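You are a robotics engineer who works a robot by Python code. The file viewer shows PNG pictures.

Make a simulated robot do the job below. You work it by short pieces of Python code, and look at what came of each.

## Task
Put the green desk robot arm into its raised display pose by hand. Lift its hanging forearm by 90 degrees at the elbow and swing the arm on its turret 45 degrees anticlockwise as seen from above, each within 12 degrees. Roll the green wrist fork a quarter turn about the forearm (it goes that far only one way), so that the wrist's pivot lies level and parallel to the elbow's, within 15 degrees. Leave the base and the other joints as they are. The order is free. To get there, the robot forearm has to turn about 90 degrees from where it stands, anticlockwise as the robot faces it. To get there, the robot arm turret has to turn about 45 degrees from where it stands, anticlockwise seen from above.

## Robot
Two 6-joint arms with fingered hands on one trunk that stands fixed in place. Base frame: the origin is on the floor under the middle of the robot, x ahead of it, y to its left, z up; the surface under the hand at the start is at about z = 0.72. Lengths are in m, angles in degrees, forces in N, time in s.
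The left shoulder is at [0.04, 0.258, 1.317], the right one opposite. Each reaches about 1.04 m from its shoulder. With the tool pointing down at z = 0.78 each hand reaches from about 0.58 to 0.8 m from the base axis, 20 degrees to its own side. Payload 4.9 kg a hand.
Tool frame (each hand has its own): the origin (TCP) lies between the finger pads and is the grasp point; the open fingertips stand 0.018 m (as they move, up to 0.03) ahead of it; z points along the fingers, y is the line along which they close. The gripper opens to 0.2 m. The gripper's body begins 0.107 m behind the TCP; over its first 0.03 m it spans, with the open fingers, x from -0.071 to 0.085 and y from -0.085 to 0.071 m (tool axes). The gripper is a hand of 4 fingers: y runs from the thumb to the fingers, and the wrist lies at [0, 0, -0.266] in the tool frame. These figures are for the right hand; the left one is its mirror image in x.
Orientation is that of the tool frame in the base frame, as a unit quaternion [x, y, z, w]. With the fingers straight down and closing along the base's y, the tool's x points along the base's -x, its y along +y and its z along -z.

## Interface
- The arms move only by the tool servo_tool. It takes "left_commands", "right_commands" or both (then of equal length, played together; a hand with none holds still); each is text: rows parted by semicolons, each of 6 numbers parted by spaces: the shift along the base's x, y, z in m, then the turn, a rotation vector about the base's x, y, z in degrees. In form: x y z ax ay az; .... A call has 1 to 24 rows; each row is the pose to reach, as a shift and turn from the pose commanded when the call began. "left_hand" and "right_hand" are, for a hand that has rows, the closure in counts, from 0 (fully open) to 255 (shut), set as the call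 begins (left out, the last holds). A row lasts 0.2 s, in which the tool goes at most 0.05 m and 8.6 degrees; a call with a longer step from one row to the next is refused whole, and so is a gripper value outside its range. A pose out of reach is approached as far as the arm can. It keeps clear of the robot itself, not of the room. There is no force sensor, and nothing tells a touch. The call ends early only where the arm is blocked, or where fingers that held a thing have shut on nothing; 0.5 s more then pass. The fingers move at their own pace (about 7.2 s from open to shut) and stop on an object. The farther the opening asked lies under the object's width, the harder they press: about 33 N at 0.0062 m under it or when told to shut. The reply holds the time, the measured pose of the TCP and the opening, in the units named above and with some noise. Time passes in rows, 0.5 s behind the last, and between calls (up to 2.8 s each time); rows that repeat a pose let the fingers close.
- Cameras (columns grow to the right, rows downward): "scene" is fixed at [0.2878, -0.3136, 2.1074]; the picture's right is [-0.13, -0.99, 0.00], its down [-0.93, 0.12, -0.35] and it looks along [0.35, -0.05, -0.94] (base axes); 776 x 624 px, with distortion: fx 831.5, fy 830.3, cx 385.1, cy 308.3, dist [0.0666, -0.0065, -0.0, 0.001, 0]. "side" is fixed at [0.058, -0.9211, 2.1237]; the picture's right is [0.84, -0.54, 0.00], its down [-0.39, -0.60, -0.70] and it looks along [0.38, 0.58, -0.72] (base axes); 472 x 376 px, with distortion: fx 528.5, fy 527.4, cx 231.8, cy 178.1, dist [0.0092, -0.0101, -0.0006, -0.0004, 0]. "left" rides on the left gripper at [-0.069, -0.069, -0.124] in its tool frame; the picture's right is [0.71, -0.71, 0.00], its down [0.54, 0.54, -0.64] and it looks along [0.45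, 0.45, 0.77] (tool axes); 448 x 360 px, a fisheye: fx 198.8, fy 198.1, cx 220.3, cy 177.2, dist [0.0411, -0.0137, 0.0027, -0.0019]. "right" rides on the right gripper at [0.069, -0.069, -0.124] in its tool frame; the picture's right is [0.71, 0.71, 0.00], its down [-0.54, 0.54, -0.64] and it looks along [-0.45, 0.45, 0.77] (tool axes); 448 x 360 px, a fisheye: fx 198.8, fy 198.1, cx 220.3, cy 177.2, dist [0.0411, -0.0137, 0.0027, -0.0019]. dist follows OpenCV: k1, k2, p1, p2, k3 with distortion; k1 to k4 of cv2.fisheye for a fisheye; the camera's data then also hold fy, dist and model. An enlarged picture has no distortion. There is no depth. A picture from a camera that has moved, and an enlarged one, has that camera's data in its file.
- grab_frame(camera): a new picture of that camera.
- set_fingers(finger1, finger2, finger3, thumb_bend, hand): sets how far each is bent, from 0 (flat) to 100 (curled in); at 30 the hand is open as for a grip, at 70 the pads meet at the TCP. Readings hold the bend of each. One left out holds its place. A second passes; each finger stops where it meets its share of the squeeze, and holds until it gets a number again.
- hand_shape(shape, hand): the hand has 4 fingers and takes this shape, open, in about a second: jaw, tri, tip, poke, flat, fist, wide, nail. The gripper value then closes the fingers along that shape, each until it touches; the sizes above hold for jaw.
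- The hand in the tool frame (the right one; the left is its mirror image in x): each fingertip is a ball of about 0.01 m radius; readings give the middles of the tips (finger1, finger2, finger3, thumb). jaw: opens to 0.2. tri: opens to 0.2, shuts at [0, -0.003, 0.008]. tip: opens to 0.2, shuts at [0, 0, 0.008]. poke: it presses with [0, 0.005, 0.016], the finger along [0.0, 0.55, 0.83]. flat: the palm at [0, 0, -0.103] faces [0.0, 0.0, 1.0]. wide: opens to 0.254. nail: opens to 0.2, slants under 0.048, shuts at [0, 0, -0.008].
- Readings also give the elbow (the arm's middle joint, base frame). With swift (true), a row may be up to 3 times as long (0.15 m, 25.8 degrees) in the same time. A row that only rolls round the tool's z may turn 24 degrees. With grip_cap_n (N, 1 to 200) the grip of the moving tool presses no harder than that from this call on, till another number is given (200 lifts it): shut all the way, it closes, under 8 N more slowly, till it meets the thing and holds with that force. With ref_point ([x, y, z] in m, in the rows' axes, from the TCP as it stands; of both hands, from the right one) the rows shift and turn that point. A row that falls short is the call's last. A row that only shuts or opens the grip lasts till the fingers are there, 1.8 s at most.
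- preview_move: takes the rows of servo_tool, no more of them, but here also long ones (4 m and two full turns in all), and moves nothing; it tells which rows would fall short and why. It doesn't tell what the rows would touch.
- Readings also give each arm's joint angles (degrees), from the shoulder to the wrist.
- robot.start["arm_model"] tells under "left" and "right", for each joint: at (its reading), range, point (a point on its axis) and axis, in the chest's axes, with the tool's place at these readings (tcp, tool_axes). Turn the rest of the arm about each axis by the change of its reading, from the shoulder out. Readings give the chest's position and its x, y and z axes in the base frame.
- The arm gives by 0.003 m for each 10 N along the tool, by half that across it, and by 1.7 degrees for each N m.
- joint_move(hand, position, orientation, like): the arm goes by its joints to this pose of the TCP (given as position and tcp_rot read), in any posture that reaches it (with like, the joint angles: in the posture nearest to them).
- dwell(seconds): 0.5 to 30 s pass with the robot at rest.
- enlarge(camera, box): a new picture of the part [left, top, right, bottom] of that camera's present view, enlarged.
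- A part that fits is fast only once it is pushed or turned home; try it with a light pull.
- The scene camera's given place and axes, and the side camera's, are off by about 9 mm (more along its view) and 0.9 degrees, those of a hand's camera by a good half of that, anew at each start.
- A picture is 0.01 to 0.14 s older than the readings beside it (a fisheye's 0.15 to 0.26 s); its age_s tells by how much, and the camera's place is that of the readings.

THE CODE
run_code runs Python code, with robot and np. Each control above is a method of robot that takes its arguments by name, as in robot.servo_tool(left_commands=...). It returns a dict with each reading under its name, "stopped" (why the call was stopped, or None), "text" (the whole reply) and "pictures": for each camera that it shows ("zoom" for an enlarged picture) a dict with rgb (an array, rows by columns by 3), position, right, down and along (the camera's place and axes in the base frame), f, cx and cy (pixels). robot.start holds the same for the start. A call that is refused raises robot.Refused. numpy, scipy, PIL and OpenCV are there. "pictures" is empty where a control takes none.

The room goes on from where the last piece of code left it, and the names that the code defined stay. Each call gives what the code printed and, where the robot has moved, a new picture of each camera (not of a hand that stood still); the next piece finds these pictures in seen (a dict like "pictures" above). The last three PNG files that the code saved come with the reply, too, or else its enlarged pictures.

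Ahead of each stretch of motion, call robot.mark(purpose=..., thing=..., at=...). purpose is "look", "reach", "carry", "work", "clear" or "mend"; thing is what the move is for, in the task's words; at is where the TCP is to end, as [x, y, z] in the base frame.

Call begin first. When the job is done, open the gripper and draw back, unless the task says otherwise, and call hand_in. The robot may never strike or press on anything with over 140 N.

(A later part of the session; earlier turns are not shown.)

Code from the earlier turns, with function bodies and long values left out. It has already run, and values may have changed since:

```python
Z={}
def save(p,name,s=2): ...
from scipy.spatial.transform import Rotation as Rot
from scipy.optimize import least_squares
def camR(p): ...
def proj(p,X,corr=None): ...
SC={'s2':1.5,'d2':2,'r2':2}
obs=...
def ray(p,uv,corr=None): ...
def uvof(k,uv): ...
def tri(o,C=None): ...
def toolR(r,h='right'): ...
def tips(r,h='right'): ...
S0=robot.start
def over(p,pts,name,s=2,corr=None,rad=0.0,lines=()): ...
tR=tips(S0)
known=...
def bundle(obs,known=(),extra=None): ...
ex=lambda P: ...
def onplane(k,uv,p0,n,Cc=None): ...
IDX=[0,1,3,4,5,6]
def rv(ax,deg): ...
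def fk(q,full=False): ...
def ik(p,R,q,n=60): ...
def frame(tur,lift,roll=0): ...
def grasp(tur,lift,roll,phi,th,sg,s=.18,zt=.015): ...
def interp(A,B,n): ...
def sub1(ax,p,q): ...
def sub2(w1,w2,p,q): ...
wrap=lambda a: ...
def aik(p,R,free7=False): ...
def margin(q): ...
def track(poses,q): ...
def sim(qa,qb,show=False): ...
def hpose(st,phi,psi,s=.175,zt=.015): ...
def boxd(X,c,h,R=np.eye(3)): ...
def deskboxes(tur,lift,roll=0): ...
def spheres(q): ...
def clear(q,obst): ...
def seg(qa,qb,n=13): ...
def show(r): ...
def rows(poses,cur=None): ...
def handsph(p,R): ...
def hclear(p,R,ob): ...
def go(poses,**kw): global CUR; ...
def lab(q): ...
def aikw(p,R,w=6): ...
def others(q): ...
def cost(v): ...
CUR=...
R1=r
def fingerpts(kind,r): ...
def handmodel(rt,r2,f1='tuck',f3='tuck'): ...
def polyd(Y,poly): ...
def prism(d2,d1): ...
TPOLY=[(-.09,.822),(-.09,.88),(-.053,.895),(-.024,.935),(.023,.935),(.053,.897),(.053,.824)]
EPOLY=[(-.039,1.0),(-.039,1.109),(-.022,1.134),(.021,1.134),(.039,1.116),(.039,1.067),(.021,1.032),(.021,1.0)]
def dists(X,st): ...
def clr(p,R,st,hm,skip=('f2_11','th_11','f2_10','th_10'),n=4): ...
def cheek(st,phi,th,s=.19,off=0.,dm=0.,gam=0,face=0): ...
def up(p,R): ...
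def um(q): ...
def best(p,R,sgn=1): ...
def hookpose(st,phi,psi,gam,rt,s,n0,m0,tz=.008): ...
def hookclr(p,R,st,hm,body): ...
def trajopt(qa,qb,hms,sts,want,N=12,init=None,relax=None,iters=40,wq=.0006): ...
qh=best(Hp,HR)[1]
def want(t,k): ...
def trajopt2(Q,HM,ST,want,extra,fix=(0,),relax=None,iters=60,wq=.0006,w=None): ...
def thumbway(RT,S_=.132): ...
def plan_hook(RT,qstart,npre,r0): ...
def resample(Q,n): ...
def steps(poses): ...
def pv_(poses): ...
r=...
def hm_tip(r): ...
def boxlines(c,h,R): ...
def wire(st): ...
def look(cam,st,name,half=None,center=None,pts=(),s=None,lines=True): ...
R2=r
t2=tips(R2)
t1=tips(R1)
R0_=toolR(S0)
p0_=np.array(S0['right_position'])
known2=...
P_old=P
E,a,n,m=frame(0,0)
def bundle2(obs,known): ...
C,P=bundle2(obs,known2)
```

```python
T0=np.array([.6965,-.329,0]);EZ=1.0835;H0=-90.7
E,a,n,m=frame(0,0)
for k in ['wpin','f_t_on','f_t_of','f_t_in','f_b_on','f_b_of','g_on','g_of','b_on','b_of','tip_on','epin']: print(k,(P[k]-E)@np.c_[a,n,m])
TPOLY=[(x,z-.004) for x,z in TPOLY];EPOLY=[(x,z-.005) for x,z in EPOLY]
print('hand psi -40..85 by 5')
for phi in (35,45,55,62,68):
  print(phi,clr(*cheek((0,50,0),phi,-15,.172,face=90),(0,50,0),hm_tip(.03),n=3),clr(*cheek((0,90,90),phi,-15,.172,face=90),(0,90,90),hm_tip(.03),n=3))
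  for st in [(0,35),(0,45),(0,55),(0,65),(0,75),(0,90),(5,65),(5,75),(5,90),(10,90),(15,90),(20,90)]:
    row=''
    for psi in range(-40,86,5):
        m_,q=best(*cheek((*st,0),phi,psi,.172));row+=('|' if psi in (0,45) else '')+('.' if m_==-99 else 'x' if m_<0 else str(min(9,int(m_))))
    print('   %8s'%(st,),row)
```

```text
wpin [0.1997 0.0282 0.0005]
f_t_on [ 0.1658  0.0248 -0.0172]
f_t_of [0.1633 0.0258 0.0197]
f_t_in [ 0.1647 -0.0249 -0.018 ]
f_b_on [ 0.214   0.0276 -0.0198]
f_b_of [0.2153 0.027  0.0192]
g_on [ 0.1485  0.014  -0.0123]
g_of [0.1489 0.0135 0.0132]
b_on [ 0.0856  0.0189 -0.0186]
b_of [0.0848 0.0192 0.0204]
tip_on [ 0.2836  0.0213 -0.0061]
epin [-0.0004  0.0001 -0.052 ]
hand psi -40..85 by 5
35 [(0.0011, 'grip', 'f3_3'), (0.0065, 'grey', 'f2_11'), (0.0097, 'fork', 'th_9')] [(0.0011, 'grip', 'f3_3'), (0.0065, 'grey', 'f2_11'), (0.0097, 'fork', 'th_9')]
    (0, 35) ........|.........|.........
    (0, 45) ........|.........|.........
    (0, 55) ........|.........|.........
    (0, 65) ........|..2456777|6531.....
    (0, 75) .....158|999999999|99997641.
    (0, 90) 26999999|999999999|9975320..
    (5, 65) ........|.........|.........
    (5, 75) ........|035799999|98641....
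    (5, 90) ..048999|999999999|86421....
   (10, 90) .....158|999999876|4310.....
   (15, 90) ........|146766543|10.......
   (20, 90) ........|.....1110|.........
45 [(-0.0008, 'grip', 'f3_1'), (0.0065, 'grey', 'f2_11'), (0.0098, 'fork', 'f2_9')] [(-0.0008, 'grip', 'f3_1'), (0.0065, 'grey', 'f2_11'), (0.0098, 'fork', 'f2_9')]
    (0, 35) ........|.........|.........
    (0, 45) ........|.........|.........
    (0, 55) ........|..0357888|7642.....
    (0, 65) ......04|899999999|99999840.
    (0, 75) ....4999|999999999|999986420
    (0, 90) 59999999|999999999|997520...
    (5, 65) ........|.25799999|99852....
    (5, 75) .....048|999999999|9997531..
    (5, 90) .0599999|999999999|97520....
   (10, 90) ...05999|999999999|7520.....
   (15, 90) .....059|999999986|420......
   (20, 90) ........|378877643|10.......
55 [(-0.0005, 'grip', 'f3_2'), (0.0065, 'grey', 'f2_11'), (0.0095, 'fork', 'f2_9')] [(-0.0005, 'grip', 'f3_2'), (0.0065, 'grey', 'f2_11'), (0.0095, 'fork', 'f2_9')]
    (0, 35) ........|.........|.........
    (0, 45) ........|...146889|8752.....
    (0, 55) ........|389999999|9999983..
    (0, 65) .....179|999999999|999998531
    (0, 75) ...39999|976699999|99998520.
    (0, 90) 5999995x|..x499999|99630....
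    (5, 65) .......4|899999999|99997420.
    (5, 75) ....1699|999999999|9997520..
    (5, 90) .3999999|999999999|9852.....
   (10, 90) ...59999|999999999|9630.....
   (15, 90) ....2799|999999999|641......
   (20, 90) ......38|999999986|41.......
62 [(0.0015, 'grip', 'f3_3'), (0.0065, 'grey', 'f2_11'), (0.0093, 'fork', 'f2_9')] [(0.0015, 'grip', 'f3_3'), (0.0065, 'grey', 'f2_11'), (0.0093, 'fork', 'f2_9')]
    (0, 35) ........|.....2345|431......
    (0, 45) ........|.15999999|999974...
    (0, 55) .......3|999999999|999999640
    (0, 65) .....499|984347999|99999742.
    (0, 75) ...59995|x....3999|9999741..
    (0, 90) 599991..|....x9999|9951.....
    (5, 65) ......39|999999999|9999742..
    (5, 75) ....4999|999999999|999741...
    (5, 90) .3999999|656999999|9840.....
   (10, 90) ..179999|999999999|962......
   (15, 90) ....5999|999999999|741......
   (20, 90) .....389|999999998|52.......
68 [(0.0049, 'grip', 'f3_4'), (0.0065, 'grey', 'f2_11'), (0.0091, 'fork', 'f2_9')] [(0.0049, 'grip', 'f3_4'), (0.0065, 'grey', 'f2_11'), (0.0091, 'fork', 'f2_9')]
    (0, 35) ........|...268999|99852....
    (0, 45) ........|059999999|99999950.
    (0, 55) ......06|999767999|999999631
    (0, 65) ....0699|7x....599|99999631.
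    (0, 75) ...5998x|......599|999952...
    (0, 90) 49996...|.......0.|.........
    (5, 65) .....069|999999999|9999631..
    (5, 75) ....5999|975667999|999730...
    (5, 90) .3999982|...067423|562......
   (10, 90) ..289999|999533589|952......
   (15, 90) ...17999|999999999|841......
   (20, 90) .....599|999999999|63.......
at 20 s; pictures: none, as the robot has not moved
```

```python
_d0=dists
def dists(X,st):
    D=_d0(X,st);E,a,n,m=frame(*st);Rf=np.c_[a,n,m]
    D['grip']=np.minimum(np.minimum(boxd(X,E+a*.2435,np.array([.008,.026,.009]),Rf),boxd(X,E+a*.267,np.array([.017,.0215,.006]),Rf)),boxd(X,E+a*.226,np.array([.011,.014,.014]),Rf))
    D['grey']=boxd(X,E+a*.125,np.array([.04,.0132,.0132]),np.c_[frame(*st[:2])[1:]]);return D
qc=best(*CUR)[1];RT=.062;hm=hm_tip(RT);tz=hm[0][-1]
way=[(0,.05,-.042),(0,.02,-.043),(0,-.005,-.043),(0,-.026,-.038),(0,-.034,-.025),(0,-.035,-.011),(0,-.034,.001),(0,-.028,.002)]+[(l,-.027,.002) for l in np.linspace(6,60,10)]
T=[];ST=[];Qi=[]
for l,n0,m0 in way:
    E,a,n,m=frame(0,l);T.append(E+a*.132+n*n0+m*m0);ST.append((0,l,0))
    R=cheek(ST[-1],np.interp(l,[0,20,60],[100,85,58]),22 if n0<-.03 or l>0 else 35,gam=np.interp(l,[0,20,60],[15,10,0]))[1];Qi.append(ik(T[-1]-R@tz,R,qh)[0])
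Q=np.vstack([qc,Qi]);STs=[(0,0,0)]+ST
def want(i,k): return .03 if k=='rover' else .03 if i<2 else .018
def relax(i,k,d,nm):
    if k=='grey' and i>=5:
        for s_,add in (('th_11',1),('th_10',.03),('th_9',.019),('th_8',.014),('th_7',.005)): d[nm.index(s_)]+=add
    return d
def extra(i,p,R):
    E,a,n,m=frame(*STs[i][:2]);h=-R[:,2];psi=np.degrees(np.arctan2(h@n,-h@m))
    return np.r_[(p+R@tz-T[i-1])*(2 if i<2 else 25),.02*max(0,psi-25) if i>=8 else 0]
QH=trajopt2(Q,[hm]*len(Q),STs,want,extra,relax=relax)
def report(Q,STs,HM,tz=None):
    for i,q in enumerate(Q):
        p,R=fk(q);E,a,n,m=frame(*STs[i][:2]);h=-R[:,2]
        print(i,np.round(STs[i]),q[IDX].round(0),((p+R@HM[i][0][-1]-E)@np.c_[a,n,m]).round(3),'phi %.0f psi %.0f'%(np.degrees(np.arccos(h@a)),np.degrees(np.arctan2(h@n,-h@m))),clr(p,R,STs[i],HM[i],(),3))
report(QH,STs,[hm]*len(QH))
```

```text
cost 0.16347457930306294
0 [0 0 0] [-33. 115.  90.   0.  25. 139.] [ 0.12   0.09  -0.043] phi 107 psi 41 [(0.0555, 'eplate', 'f1_11'), (0.0705, 'fork', 'th_11'), (0.0712, 'black', 'th_11')]
1 [0 0 0] [-39. 117.  91.  27.  25. 121.] [ 0.129  0.053 -0.043] phi 104 psi 41 [(0.035, 'eplate', 'f1_11'), (0.0394, 'fork', 'th_11'), (0.0394, 'grey', 'th_11')]
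2 [0 0 0] [-45. 119.  92.  48.  27. 108.] [ 0.132  0.02  -0.043] phi 102 psi 40 [(0.0206, 'grey', 'th_11'), (0.022, 'eplate', 'f1_11'), (0.0297, 'fork', 'th_11')]
3 [0 0 0] [-50. 122.  93.  63.  32. 101.] [ 0.132 -0.005 -0.043] phi 101 psi 38 [(0.0179, 'eplate', 'f1_11'), (0.0198, 'grey', 'th_11'), (0.0297, 'fork', 'th_11')]
4 [0 0 0] [-54. 125.  93.  74.  37.  96.] [ 0.132 -0.026 -0.038] phi 100 psi 37 [(0.0177, 'eplate', 'f1_11'), (0.0178, 'grey', 'th_11'), (0.0254, 'upper', 'th_11')]
5 [0 0 0] [-58. 129.  92.  81.  42.  91.] [ 0.132 -0.034 -0.025] phi 99 psi 35 [(0.0137, 'grey', 'th_11'), (0.0166, 'upper', 'th_11'), (0.018, 'eplate', 'f1_11')]
6 [0 0 0] [-60. 131.  92.  88.  45.  86.] [ 0.132 -0.034 -0.011] phi 98 psi 32 [(0.0086, 'grey', 'th_10'), (0.0161, 'upper', 'th_10'), (0.018, 'eplate', 'f1_11')]
7 [0 0 0] [-60. 133.  92.  95.  47.  79.] [ 0.132 -0.033  0.001] phi 99 psi 29 [(0.0051, 'grey', 'th_9'), (0.0166, 'upper', 'th_10'), (0.0178, 'eplate', 'f1_11')]
8 [0 0 0] [-59. 132.  95. 102.  47.  70.] [ 0.132 -0.028  0.002] phi 99 psi 25 [(0.001, 'grey', 'th_9'), (0.0178, 'eplate', 'f1_11'), (0.0194, 'upper', 'th_7')]
9 [0. 6. 0.] [-58. 130.  96. 103.  48.  65.] [ 0.132 -0.027  0.002] phi 96 psi 23 [(0.0006, 'grey', 'th_9'), (0.0194, 'grip', 'f3_11'), (0.022, 'fork', 'th_11')]
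10 [ 0. 12.  0.] [-58. 128.  95. 101.  49.  67.] [ 0.132 -0.027  0.002] phi 93 psi 23 [(0.0005, 'grey', 'th_9'), (0.0214, 'grip', 'f3_11'), (0.022, 'fork', 'th_11')]
11 [ 0. 18.  0.] [-58. 126.  93.  95.  51.  71.] [ 0.132 -0.027  0.002] phi 88 psi 22 [(0.0003, 'grey', 'th_9'), (0.022, 'fork', 'th_11'), (0.0293, 'grip', 'f3_10')]
12 [ 0. 24.  0.] [-58. 125.  89.  84.  54.  71.] [ 0.132 -0.027  0.002] phi 81 psi 23 [(0.0004, 'grey', 'th_9'), (0.0164, 'grip', 'f3_9'), (0.0213, 'fork', 'th_10')]
13 [ 0. 30.  0.] [-59. 127.  79.  59.  67.  49.] [ 0.132 -0.023  0.   ] phi 65 psi 27 [(-0.0037, 'grey', 'th_9'), (0.0087, 'grip', 'f3_5'), (0.0099, 'eplate', 'f1_11')]
14 [ 0. 36.  0.] [-57. 126.  79.  53.  69.  36.] [ 0.129 -0.027 -0.001] phi 58 psi 25 [(0.0012, 'grey', 'th_9'), (0.0082, 'fork', 'th_7'), (0.0131, 'eplate', 'f1_11')]
15 [ 0. 42.  0.] [-49. 123.  82.  48.  55.  53.] [ 0.13  -0.023 -0.   ] phi 61 psi 28 [(-0.0037, 'grey', 'th_9'), (0.0088, 'grip', 'f3_4'), (0.0091, 'eplate', 'f1_11')]
16 [ 0. 48.  0.] [-41. 119.  88.  47.  40.  55.] [ 0.131 -0.022  0.   ] phi 64 psi 26 [(-0.0041, 'grey', 'th_9'), (0.009, 'grip', 'f3_5'), (0.0106, 'fork', 'th_8')]
17 [ 0. 54.  0.] [-37. 110.  96.  60.  40.  14.] [ 0.129 -0.027  0.   ] phi 64 psi 11 [(0.0039, 'grey', 'th_10'), (0.0104, 'fork', 'th_7'), (0.0143, 'eplate', 'f1_11')]
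18 [ 0. 60.  0.] [-43. 109.  99.  72.  57. -22.] [ 0.131 -0.028  0.001] phi 67 psi -6 [(0.0043, 'grey', 'th_11'), (0.0131, 'fork', 'th_8'), (0.0163, 'eplate', 'f1_11')]
at 20 s; pictures: none, as the robot has not moved
```

```python
Qi=list(QH[1:9])
for t,st in zip(T[8:],ST[8:]):
    l=st[1];R=cheek(st,np.interp(l,[0,30,60],[99,92,84]),np.interp(l,[0,30,60],[25,10,3]),gam=22)[1];Qi.append(ik(t-R@tz,R,Qi[-1])[0])
QH=trajopt2(np.vstack([qc,Qi]),[hm]*len(Q),STs,want,extra,relax=relax)
report(QH,STs,[hm]*len(QH))
```

```text
cost 0.00611320753490689
0 [0 0 0] [-33. 115.  90.   0.  25. 139.] [ 0.12   0.09  -0.043] phi 107 psi 41 [(0.0555, 'eplate', 'f1_11'), (0.0705, 'fork', 'th_11'), (0.0712, 'black', 'th_11')]
1 [0 0 0] [-40. 119.  90.  22.  25. 129.] [ 0.129  0.053 -0.044] phi 106 psi 42 [(0.0341, 'eplate', 'f1_11'), (0.0397, 'fork', 'th_11'), (0.0398, 'grey', 'th_11')]
2 [0 0 0] [-45. 121.  91.  40.  26. 121.] [ 0.132  0.02  -0.043] phi 105 psi 42 [(0.0205, 'eplate', 'f1_11'), (0.0206, 'grey', 'th_11'), (0.0297, 'fork', 'th_11')]
3 [0 0 0] [-49. 124.  91.  54.  29. 116.] [ 0.132 -0.005 -0.043] phi 104 psi 42 [(0.018, 'eplate', 'f1_11'), (0.0198, 'grey', 'th_11'), (0.0297, 'fork', 'th_11')]
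4 [0 0 0] [-54. 127.  91.  66.  34. 109.] [ 0.132 -0.026 -0.038] phi 102 psi 41 [(0.0177, 'eplate', 'f1_11'), (0.0178, 'grey', 'th_11'), (0.0254, 'upper', 'th_11')]
5 [0 0 0] [-57. 129.  91.  75.  39. 100.] [ 0.132 -0.034 -0.025] phi 100 psi 38 [(0.0137, 'grey', 'th_11'), (0.0165, 'upper', 'th_11'), (0.018, 'eplate', 'f1_11')]
6 [0 0 0] [-60. 131.  90.  83.  44.  91.] [ 0.132 -0.034 -0.011] phi 98 psi 34 [(0.0083, 'grey', 'th_10'), (0.0161, 'upper', 'th_11'), (0.0184, 'eplate', 'f1_11')]
7 [0 0 0] [-61. 133.  92.  93.  47.  81.] [ 0.132 -0.033  0.001] phi 98 psi 30 [(0.005, 'grey', 'th_9'), (0.0166, 'upper', 'th_10'), (0.0179, 'eplate', 'f1_11')]
8 [0 0 0] [-59. 132.  95. 102.  47.  69.] [ 0.132 -0.028  0.002] phi 99 psi 25 [(0.001, 'grey', 'th_9'), (0.0178, 'eplate', 'f1_11'), (0.0193, 'upper', 'th_7')]
9 [0. 6. 0.] [-58. 130.  98. 108.  50.  57.] [ 0.132 -0.027  0.002] phi 97 psi 21 [(0.0012, 'grey', 'th_9'), (0.0187, 'grip', 'f3_11'), (0.022, 'fork', 'th_11')]
10 [ 0. 12.  0.] [-56. 128. 100. 112.  51.  48.] [ 0.132 -0.027  0.002] phi 96 psi 18 [(0.0019, 'grey', 'th_9'), (0.018, 'grip', 'f3_11'), (0.022, 'fork', 'th_11')]
11 [ 0. 18.  0.] [-54. 126. 101. 114.  52.  41.] [ 0.132 -0.027  0.002] phi 95 psi 16 [(0.0024, 'grey', 'th_9'), (0.0179, 'grip', 'f3_11'), (0.022, 'fork', 'th_11')]
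12 [ 0. 24.  0.] [-52. 123. 102. 116.  53.  34.] [ 0.132 -0.027  0.002] phi 94 psi 14 [(0.0028, 'grey', 'th_10'), (0.0186, 'grip', 'f3_11'), (0.022, 'fork', 'th_11')]
13 [ 0. 30.  0.] [-50. 121. 103. 116.  53.  28.] [ 0.132 -0.027  0.002] phi 93 psi 12 [(0.003, 'grey', 'th_10'), (0.0215, 'grip', 'f3_11'), (0.022, 'fork', 'th_11')]
14 [ 0. 36.  0.] [-48. 119. 104. 116.  54.  23.] [ 0.132 -0.027  0.002] phi 92 psi 10 [(0.0033, 'grey', 'th_10'), (0.022, 'fork', 'th_11'), (0.0271, 'grip', 'f3_11')]
15 [ 0. 42.  0.] [-46. 116. 105. 115.  54.  18.] [ 0.132 -0.027  0.002] phi 91 psi 8 [(0.0035, 'grey', 'th_10'), (0.022, 'fork', 'th_11'), (0.0309, 'black', 'th_7')]
16 [ 0. 48.  0.] [-44. 114. 106. 114.  55.  14.] [ 0.132 -0.027  0.002] phi 90 psi 6 [(0.0038, 'grey', 'th_10'), (0.022, 'fork', 'th_11'), (0.0308, 'black', 'th_7')]
17 [ 0. 54.  0.] [-42. 111. 106. 113.  55.  11.] [ 0.132 -0.027  0.002] phi 90 psi 3 [(0.0038, 'grey', 'th_11'), (0.022, 'fork', 'th_11'), (0.0275, 'grip', 'f2_11')]
18 [ 0. 60.  0.] [-41. 109. 107. 111.  56.   9.] [ 0.132 -0.027  0.002] phi 90 psi 1 [(0.0038, 'grey', 'th_11'), (0.0179, 'fork', 'f2_11'), (0.0179, 'grip', 'f2_11')]
at 20 s; pictures: none, as the robot has not moved
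```

```python
poses=[fk(q) for q in resample(QH[:8],12)]
print(sorted(clr(*x,(0,0,0),hm,(),1) for x in poses)[:4])
robot.mark(purpose='reach',thing='hanging forearm of the green desk robot arm',at=[float(x) for x in poses[-1][0].round(3)])
if pv_(poses): r=go(poses)
look('right',(0,0,0),'a.png',pts=tips(r));look('scene',(0,0,0),'b.png',pts=tips(r));look('side',(0,0,0),'c.png',pts=tips(r))
```

```text
[[(0.005, 'grey', 'th_9')], [(0.0069, 'grey', 'th_9')], [(0.0091, 'grey', 'th_10')], [(0.0127, 'grey', 'th_11')]]
(np.float64(0.024303128183032863), np.float64(5.602842057601181)) every row is in reach
stopped None t 23.2
  right_position [0.7156, -0.4649, 0.9681]
  right_tcp_rot [0.805, 0.215, 0.55, -0.053]
  right_finger_gap 0.104
  right_shape tip
  right_bend [0.0, 49.0, 0.0, 49.0]
  right_fingertips [[0.1466, 0.0008, -0.0135], [-0.0002, 0.0617, 0.0085], [-0.1462, -0.0001, -0.0127], [-0.0003, -0.0623, 0.0076]]
  right_joint angles [-60.9, 132.9, 0.0, 91.1, 92.2, 47.5, 81.5]
  right_elbow [0.2774, -0.5305, 1.4116]
["right joints allow a turn about the tool's z of: [90.0, -250.0]"]
a.png r_29
b.png s_30
c.png d_31
at 23 s; pictures: scene, right, side, a.png, b.png, c.png
```

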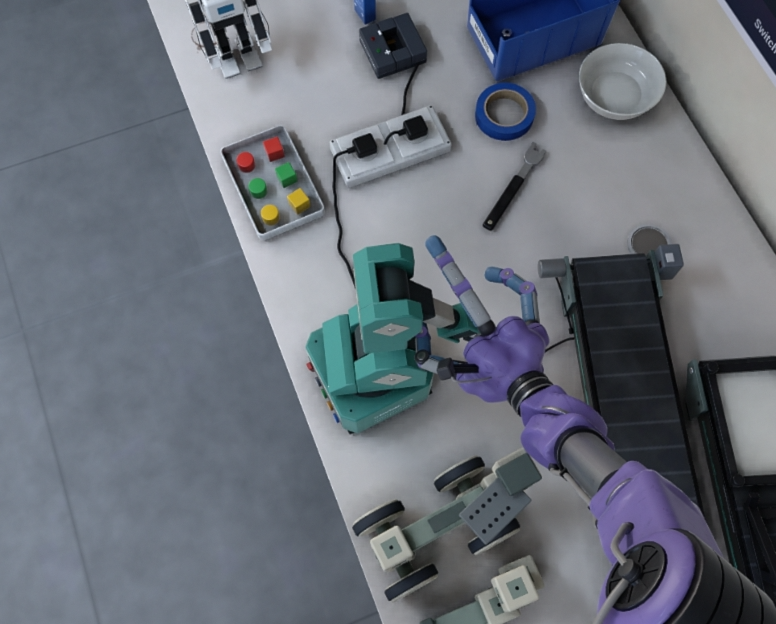

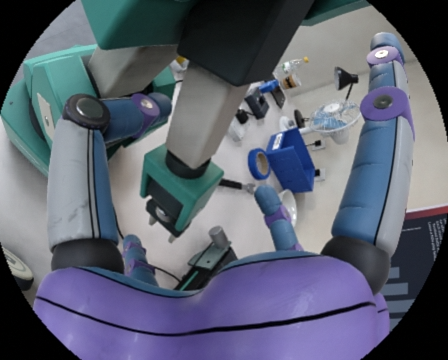

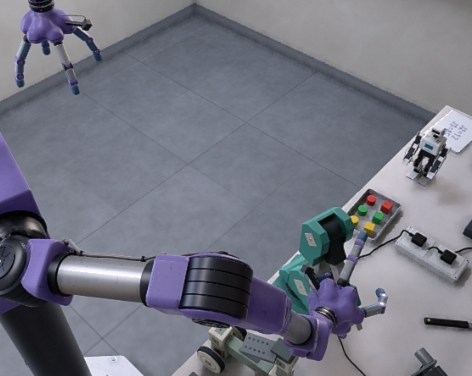

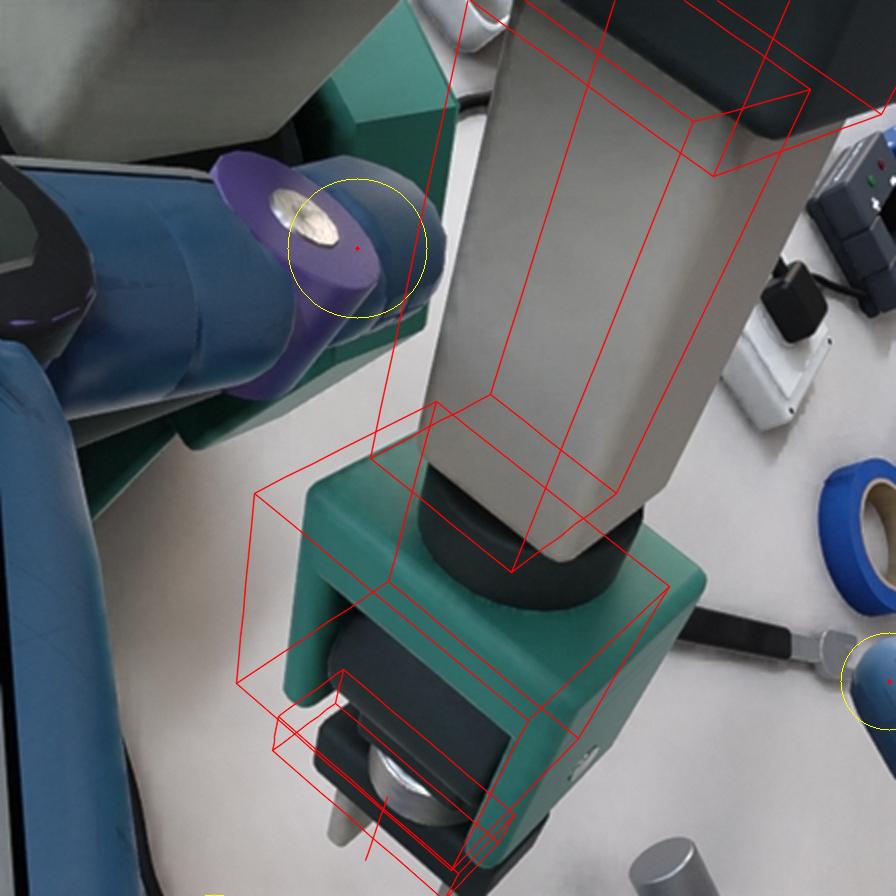

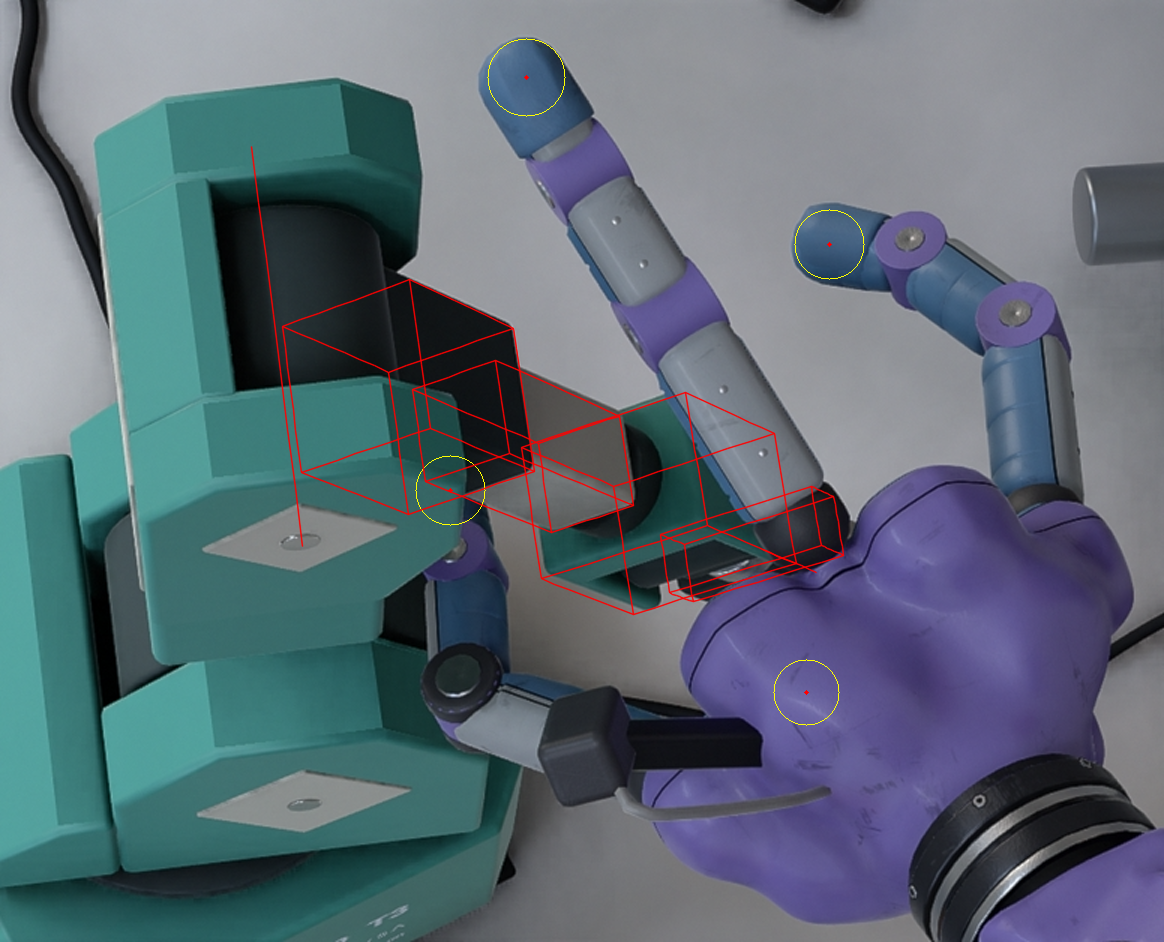

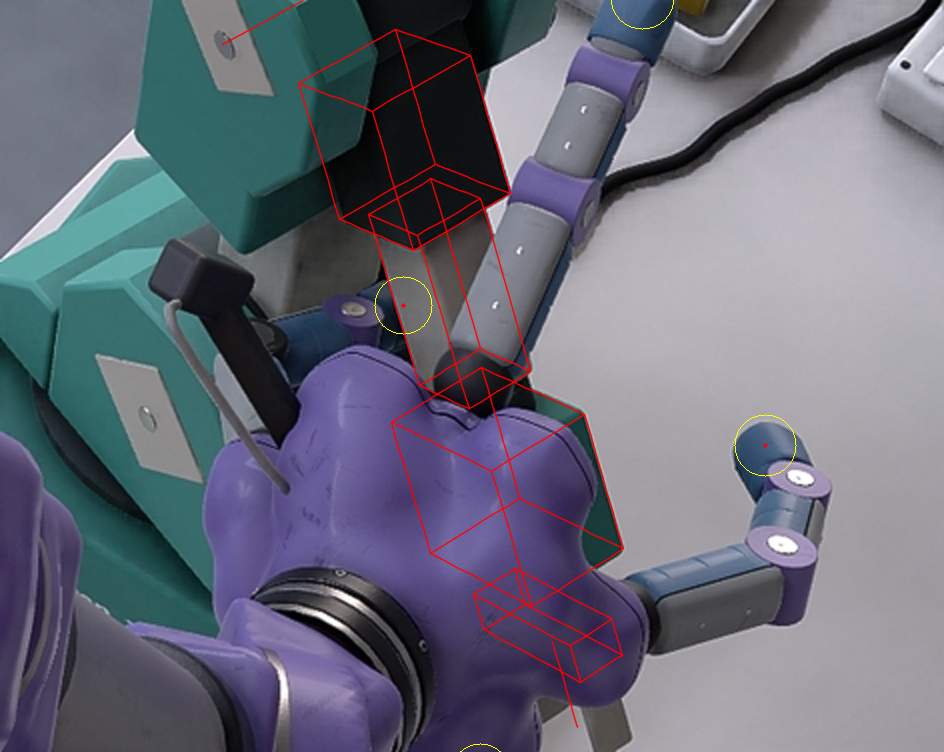

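```python
R3=r
for k,rr in (('r0',S0),('r2',S0),('r3',S0),('r4',S0),('r10',R1),('r_26',R2),('r_29',R3)):
    Rt=toolR(rr);print(k,(Z[k]['position']-rr['right_position'])@Rt,(Rt.T@camR(Z[k]))[:,2],(Rt.T@camR(Z[k]))[:,0])
print(CUR[0],np.degrees(Rot.from_matrix(toolR(r)@CUR[1].T).as_rotvec()))
o29={'g_on':(563,563),'g_of':(668,484),'f_t_on':(566,686),'f_t_of':(709,575),'f_t_in':(307,487),'b_on':(768,140),'wpin':(583,764),'f_b_on':(489,870)}
o26={k:v['r_26'] for k,v in obs.items() if 'r_26' in v and not k.startswith('ps')}
kn=[x for x in known2 if x[0][0]=='r']+[('r_29',(372,245),tips(R3)[3])]
def res(v,pr=False):
    c=v[:6];d=v[6:9];rr=[c/np.r_[.004,.004,.006,[np.radians(.5)]*3],d/.003]
    for k,o in (('r_29',o29),('r_26',o26)):
        for n_,uv in o.items():
            x=P[n_]+d;e=(proj(Z[k],x,c)[0]-uvof(k,uv))/Z[k]['f']*((x-Z[k]['position'])@Z[k]['along']);rr.append(e/.001)
            if pr: print(k,n_,(e*1000).round(1))
    for k,uv,x in kn:
        e=(proj(Z[k],x,c)[0]-uvof(k,uv))/Z[k]['f']*((x-Z[k]['position'])@Z[k]['along']);rr.append(e/.001)
        if pr: print(k,'finger',(e*1000).round(1))
    return np.concatenate(rr)
s=least_squares(res,np.r_[C['r'],0,0,0]);res(s.x,True);print(s.x[:3],np.degrees(s.x[3:6]),s.x[6:])
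```

```text
r0 [ 0.0687 -0.0696 -0.1219] [-0.4557  0.4551  0.765 ] [ 0.7064  0.7078 -0.0003]
r2 [ 0.0687 -0.0696 -0.1219] [-0.4557  0.4551  0.765 ] [ 0.7064  0.7078 -0.0003]
r3 [ 0.0687 -0.0696 -0.1219] [-0.4557  0.4551  0.765 ] [ 0.7064  0.7078 -0.0003]
r4 [ 0.0687 -0.0696 -0.1219] [-0.4557  0.4551  0.765 ] [ 0.7064  0.7078 -0.0003]
r10 [ 0.0701 -0.069  -0.1239] [-0.4556  0.454   0.7657] [ 0.7057  0.7085 -0.0002]
r_26 [ 0.0676 -0.0695 -0.1244] [-0.4544  0.4542  0.7663] [0.707  0.7072 0.0001]
r_29 [ 0.0698 -0.0682 -0.1235] [-0.4557  0.455   0.7651] [ 0.7063  0.7079 -0.0003]
[ 0.7142 -0.4645  0.9679] [ 0.1412 -0.1969  0.3969]
r_29 g_on [-1.2  0.1]
r_29 g_of [-3.2  0.2]
r_29 f_t_on [-1.1  2.6]
r_29 f_t_of [-2.5 -0.4]
r_29 f_t_in [-1.8  0.9]
r_29 b_on [0.1 1. ]
r_29 wpin [-1.4 -0.7]
r_29 f_b_on [-1.1  0.2]
r_26 f_t_on [2.5 0.6]
r_26 f_t_of [3.  0.4]
r_26 f_t_in [1.1 0.8]
r_26 g_on [1.7 0. ]
r_26 g_of [1.8 0.9]
r_26 b_on [ 2.6 -1.1]
r_26 b_of [2.4 0.4]
r_26 spin [-1.  -0.3]
r_26 sd1 [-1. -0.]
r_26 screw3 [-1.4  1.4]
r_26 finger [0.3 0.2]
r3 finger [ 0.9 -0.4]
r0 finger [ 1.3 -1.9]
r0 finger [ 0.4 -2.3]
r0 finger [-0.2 -3.3]
r_29 finger [-1.3 -0.7]
[-0.003   0.0072  0.0008] [-0.3375  1.0687  0.795 ] [ 0.0002 -0.0013  0.0035]
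at 23 s; pictures: none, as the robot has not moved
```

```python
EZ=1.0855;DZ=np.array([0.001,0,.002])
allp=[(p+DZ,R) for p,R in (fk(q) for q in resample(QH[7:],22))]
robot.mark(purpose='work',thing='hanging forearm of the green desk robot arm',at=[float(x) for x in allp[-1][0].round(3)])
if pv_(allp): r=go(allp[:10])
look('right',(0,24,0),'a.png',pts=tips(r));look('scene',(0,24,0),'b.png',pts=tips(r));look('side',(0,24,0),'c.png',pts=tips(r))
```

```text
(np.float64(0.009171601093426714), np.float64(3.105965673320664)) every row is in reach
stopped None t 25.6
  right_position [0.7042, -0.51, 1.0239]
  right_tcp_rot [0.755, 0.23, 0.597, 0.142]
  right_finger_gap 0.1038
  right_shape tip
  right_bend [0.0, 49.0, 0.0, 49.0]
  right_fingertips [[0.1466, 0.0008, -0.0135], [-0.0002, 0.0617, 0.0085], [-0.1462, -0.0001, -0.0127], [-0.0003, -0.0623, 0.0076]]
  right_joint angles [-52.1, 124.1, 0.0, 102.0, 116.2, 52.1, 34.4]
  right_elbow [0.2222, -0.5674, 1.4185]
["right joints allow a turn about the tool's z of: [130.0, -200.0]"]
a.png r_32
b.png s_33
c.png d_34
at 26 s; pictures: scene, right, side, a.png, b.png, c.png
```

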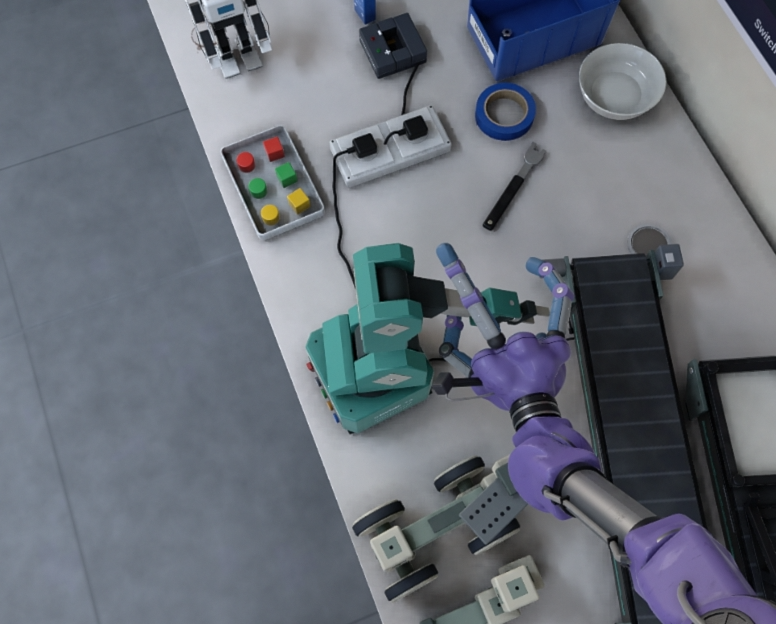

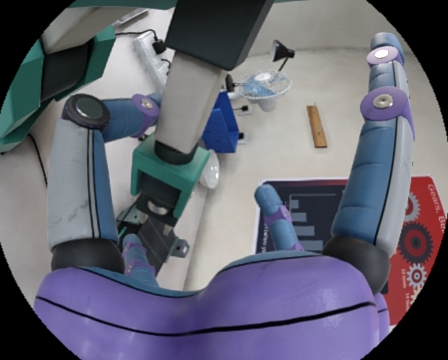

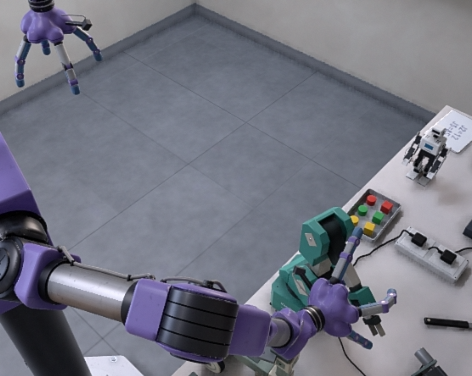

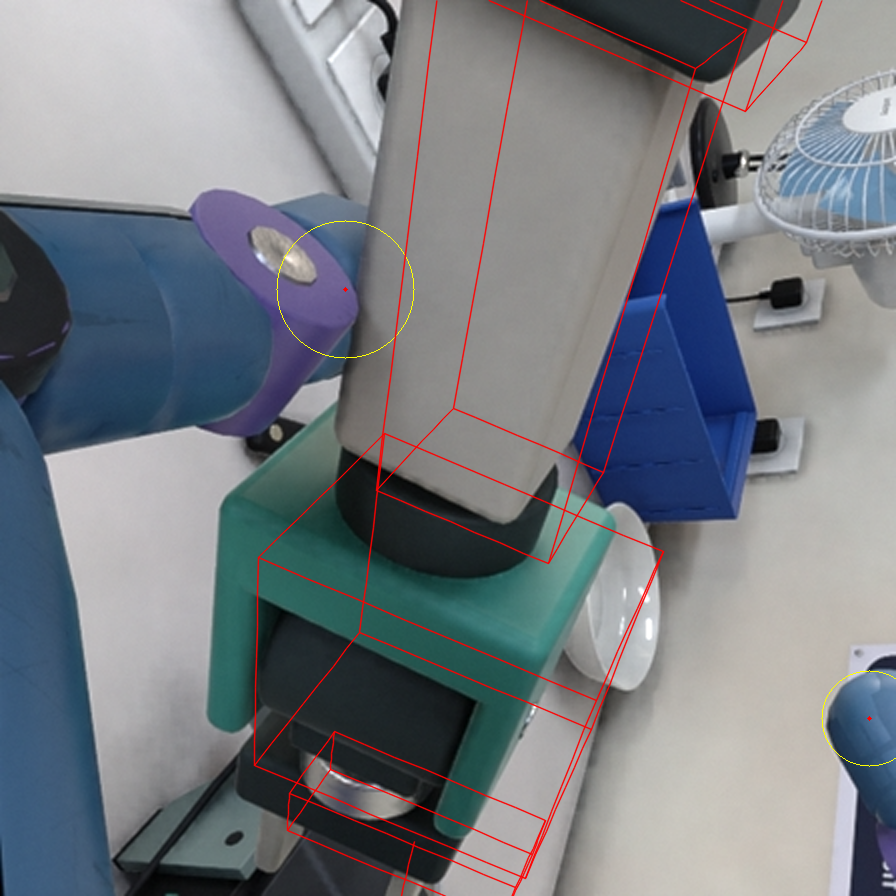

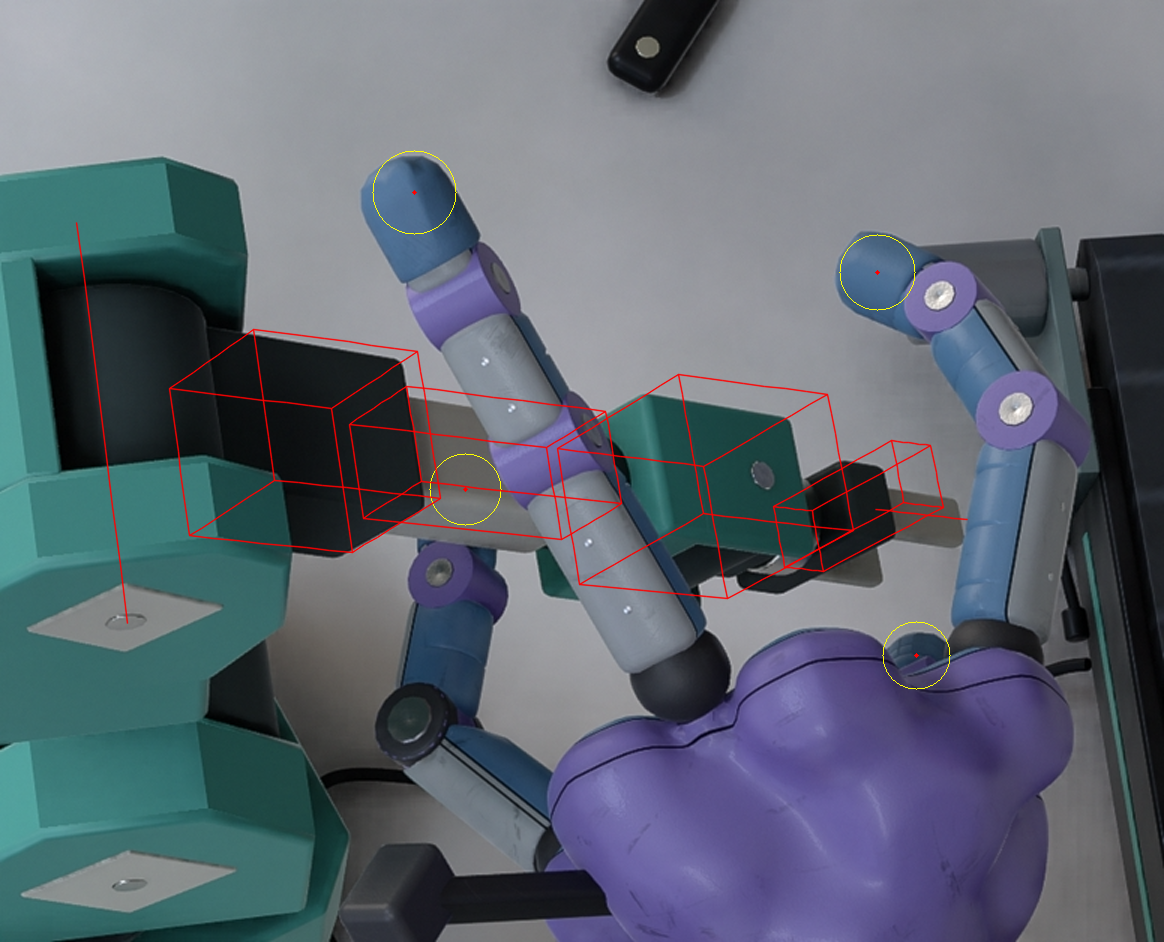

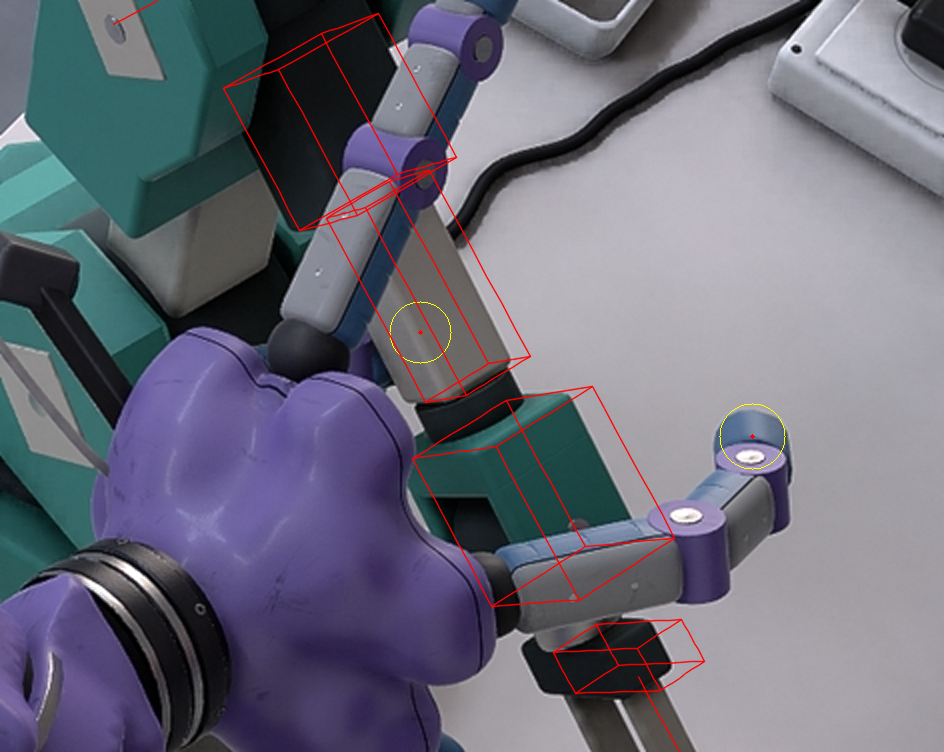

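```python
r=go(allp[10:]);R4=r
print(np.array(r['right_position'])-CUR[0],np.degrees(Rot.from_matrix(toolR(r)@CUR[1].T).as_rotvec()))
look('right',(0,58,0),'a.png',pts=tips(r));look('scene',(0,58,0),'b.png',pts=tips(r));look('side',(0,58,0),'c.png',pts=tips(r))
```

```text
stopped None t 28.2
  right_position [0.6905, -0.5369, 1.1083]
  right_tcp_rot [0.663, 0.266, 0.645, 0.271]
  right_finger_gap 0.1038
  right_shape tip
  right_bend [0.0, 49.0, 0.0, 49.0]
  right_fingertips [[0.1466, 0.0008, -0.0135], [-0.0002, 0.0617, 0.0085], [-0.1462, -0.0001, -0.0127], [-0.0003, -0.0623, 0.0076]]
  right_joint angles [-41.1, 110.1, 0.0, 106.4, 111.8, 56.0, 8.7]
  right_elbow [0.1499, -0.6083, 1.39]
["right joints allow a turn about the tool's z of: [160.0, -180.0]"]
[ 0.0011  0.0001 -0.0035] [-0.3856  0.4922 -0.0652]
a.png r_35
b.png s_36
c.png d_37
at 28 s; pictures: scene, right, side, a.png, b.png, c.png
```

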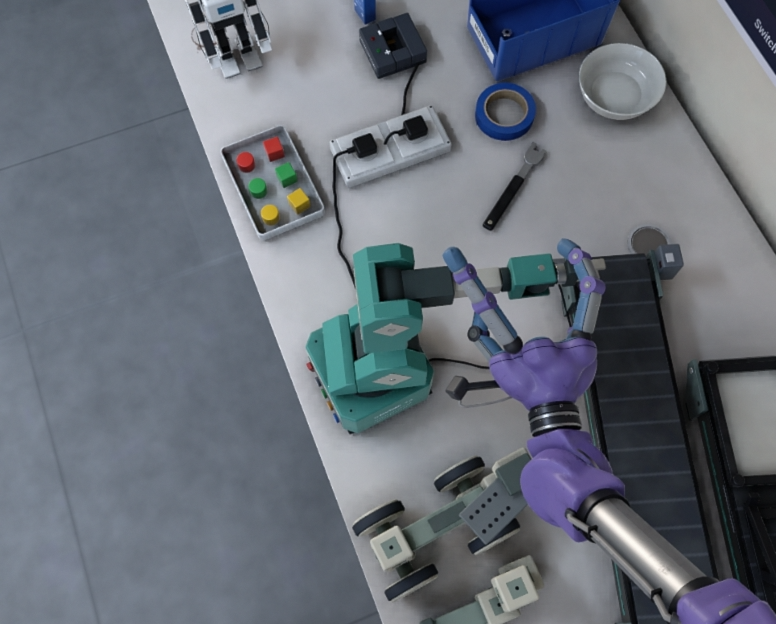

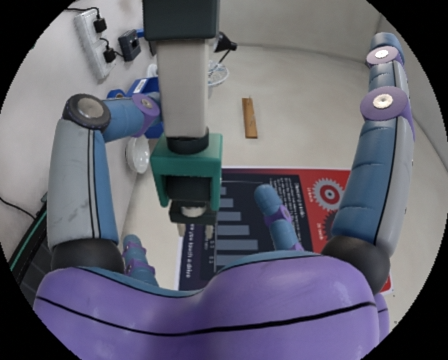

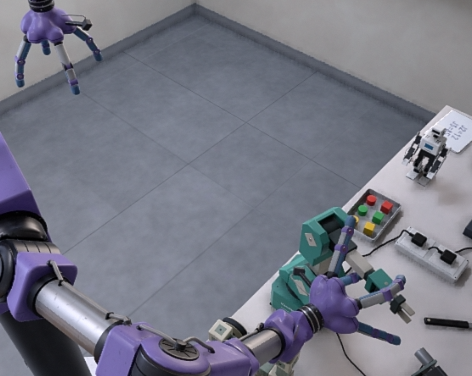

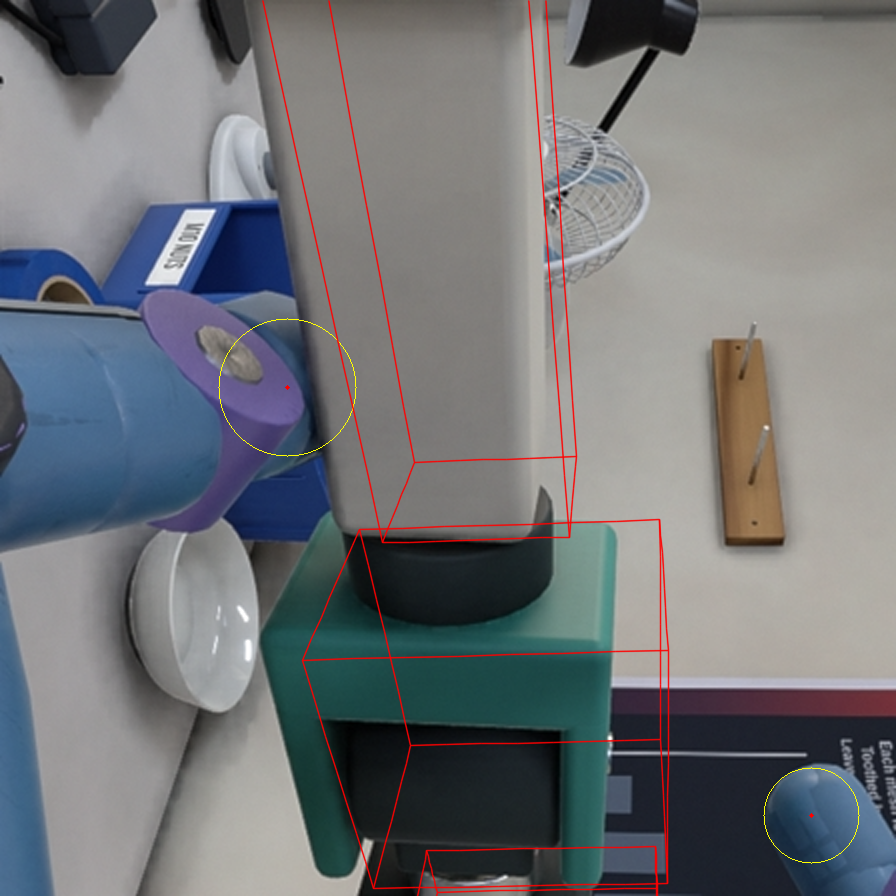

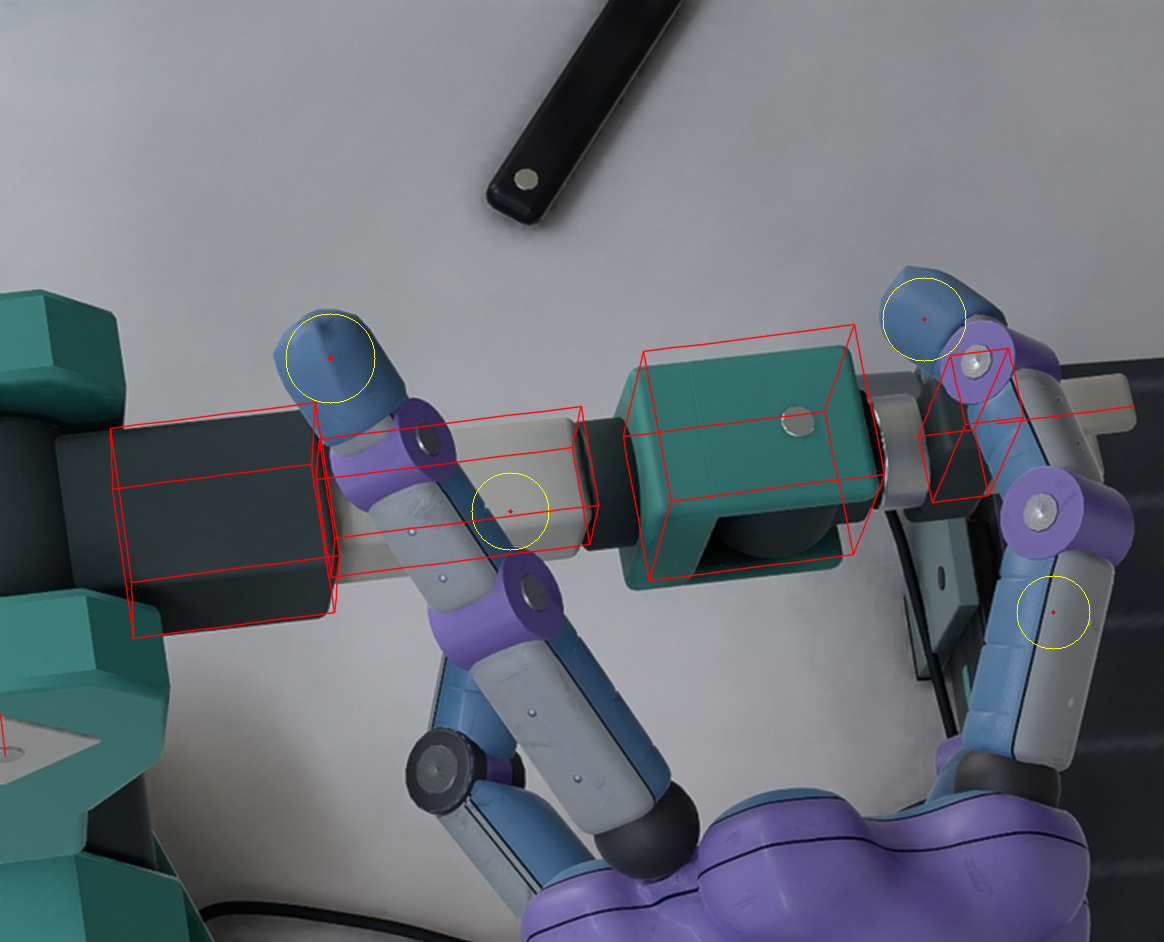

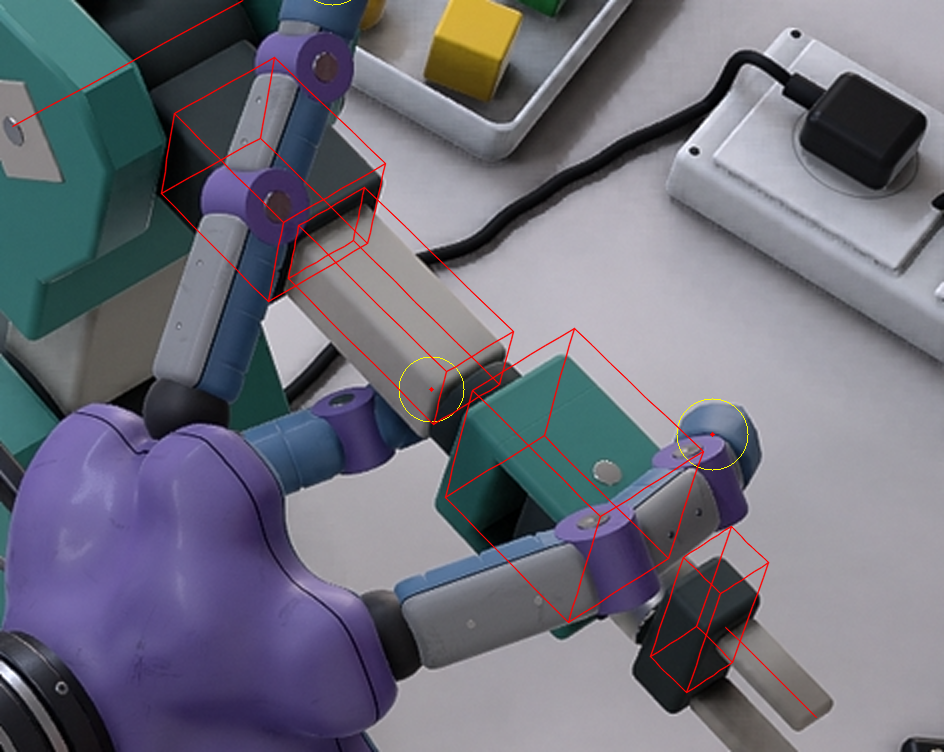

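```python
LOC={'wpin':(.1997,.028,0),'wpin_i':(.1997,-.028,0)}
for t_,s_ in (('t',.1645),('b',.2147)):
    for o_,n_ in (('o',.026),('i',-.026)):
        for f_,m_ in (('n',-.019),('f',.019)): LOC['f_%s_%s%s'%(t_,o_,f_)]=(s_,n_,m_)
def fit(O,st0,pr=True):
    def res(v,pr=False):
        E,a,n,m=frame(*v[:3]);rr=[v[3:6]/.002]
        for k,o in O.items():
            for nm,uv in o.items():
                x=(E-frame(*v[:2])[3]*.0525 if nm=='epin' else E+np.c_[a,n,m]@LOC[nm])+v[3:6]
                e=(proj(Z[k],x,C[k[0]])[0]-uvof(k,uv))/Z[k]['f']*((x-Z[k]['position'])@Z[k]['along']);rr.append(e/(.002 if k[0]=='r' else .0008))
                if pr: print('  ',k,nm,(e*1000).round(1))
        return np.concatenate(rr)
    s=least_squares(res,np.r_[st0,0,0,0]);res(s.x,pr);print('state',s.x[:3].round(1),'shift',s.x[3:]);return s.x
v=fit({'s_36':{'wpin':(797,421),'f_t_of':(634,367),'f_b_of':(849,344),'f_b_on':(880,497),'f_t_in':(630,591),'f_b_in':(842,568),'epin':(4,752)},
 'd_37':{'wpin':(607,472),'f_t_of':(563,353),'f_t_on':(465,412),'f_t_in':(435,517),'epin':(13,131)},
 'r_35':{'f_t_on':(612,645),'f_t_of':(615,520),'f_t_in':(261,637),'f_b_in':(315,878),'f_b_on':(603,882)}},[0,56,0])
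E,a,n,m=frame(*v[:2]);print('thumb',(tips(r)[3]-E-v[3:])@np.c_[a,n,m])
```

```text
s_36 wpin [1.  0.7]
   s_36 f_t_of [2.1 0.9]
   s_36 f_b_of [-0.5  1.1]
   s_36 f_b_on [-1.1 -0.9]
   s_36 f_t_in [2.2 0.1]
   s_36 f_b_in [-1.3  0.5]
   s_36 epin [-0.7  1.1]
   d_37 wpin [-0.4 -1.6]
   d_37 f_t_of [ 1.3 -0.4]
   d_37 f_t_on [1. 0.]
   d_37 f_t_in [ 1.  -2.1]
   d_37 epin [-0.4 -0.7]
   r_35 f_t_on [-2.3  1.4]
   r_35 f_t_of [-2.2  1.3]
   r_35 f_t_in [-3.5  1.9]
   r_35 f_b_in [-1.1  0. ]
   r_35 f_b_on [-0.9  0.2]
state [-0.2 55.7  0.6] shift [ 0.0006  0.0007 -0.0029]
thumb [ 0.1345 -0.0183  0.0033]
at 28 s; pictures: none, as the robot has not moved
```

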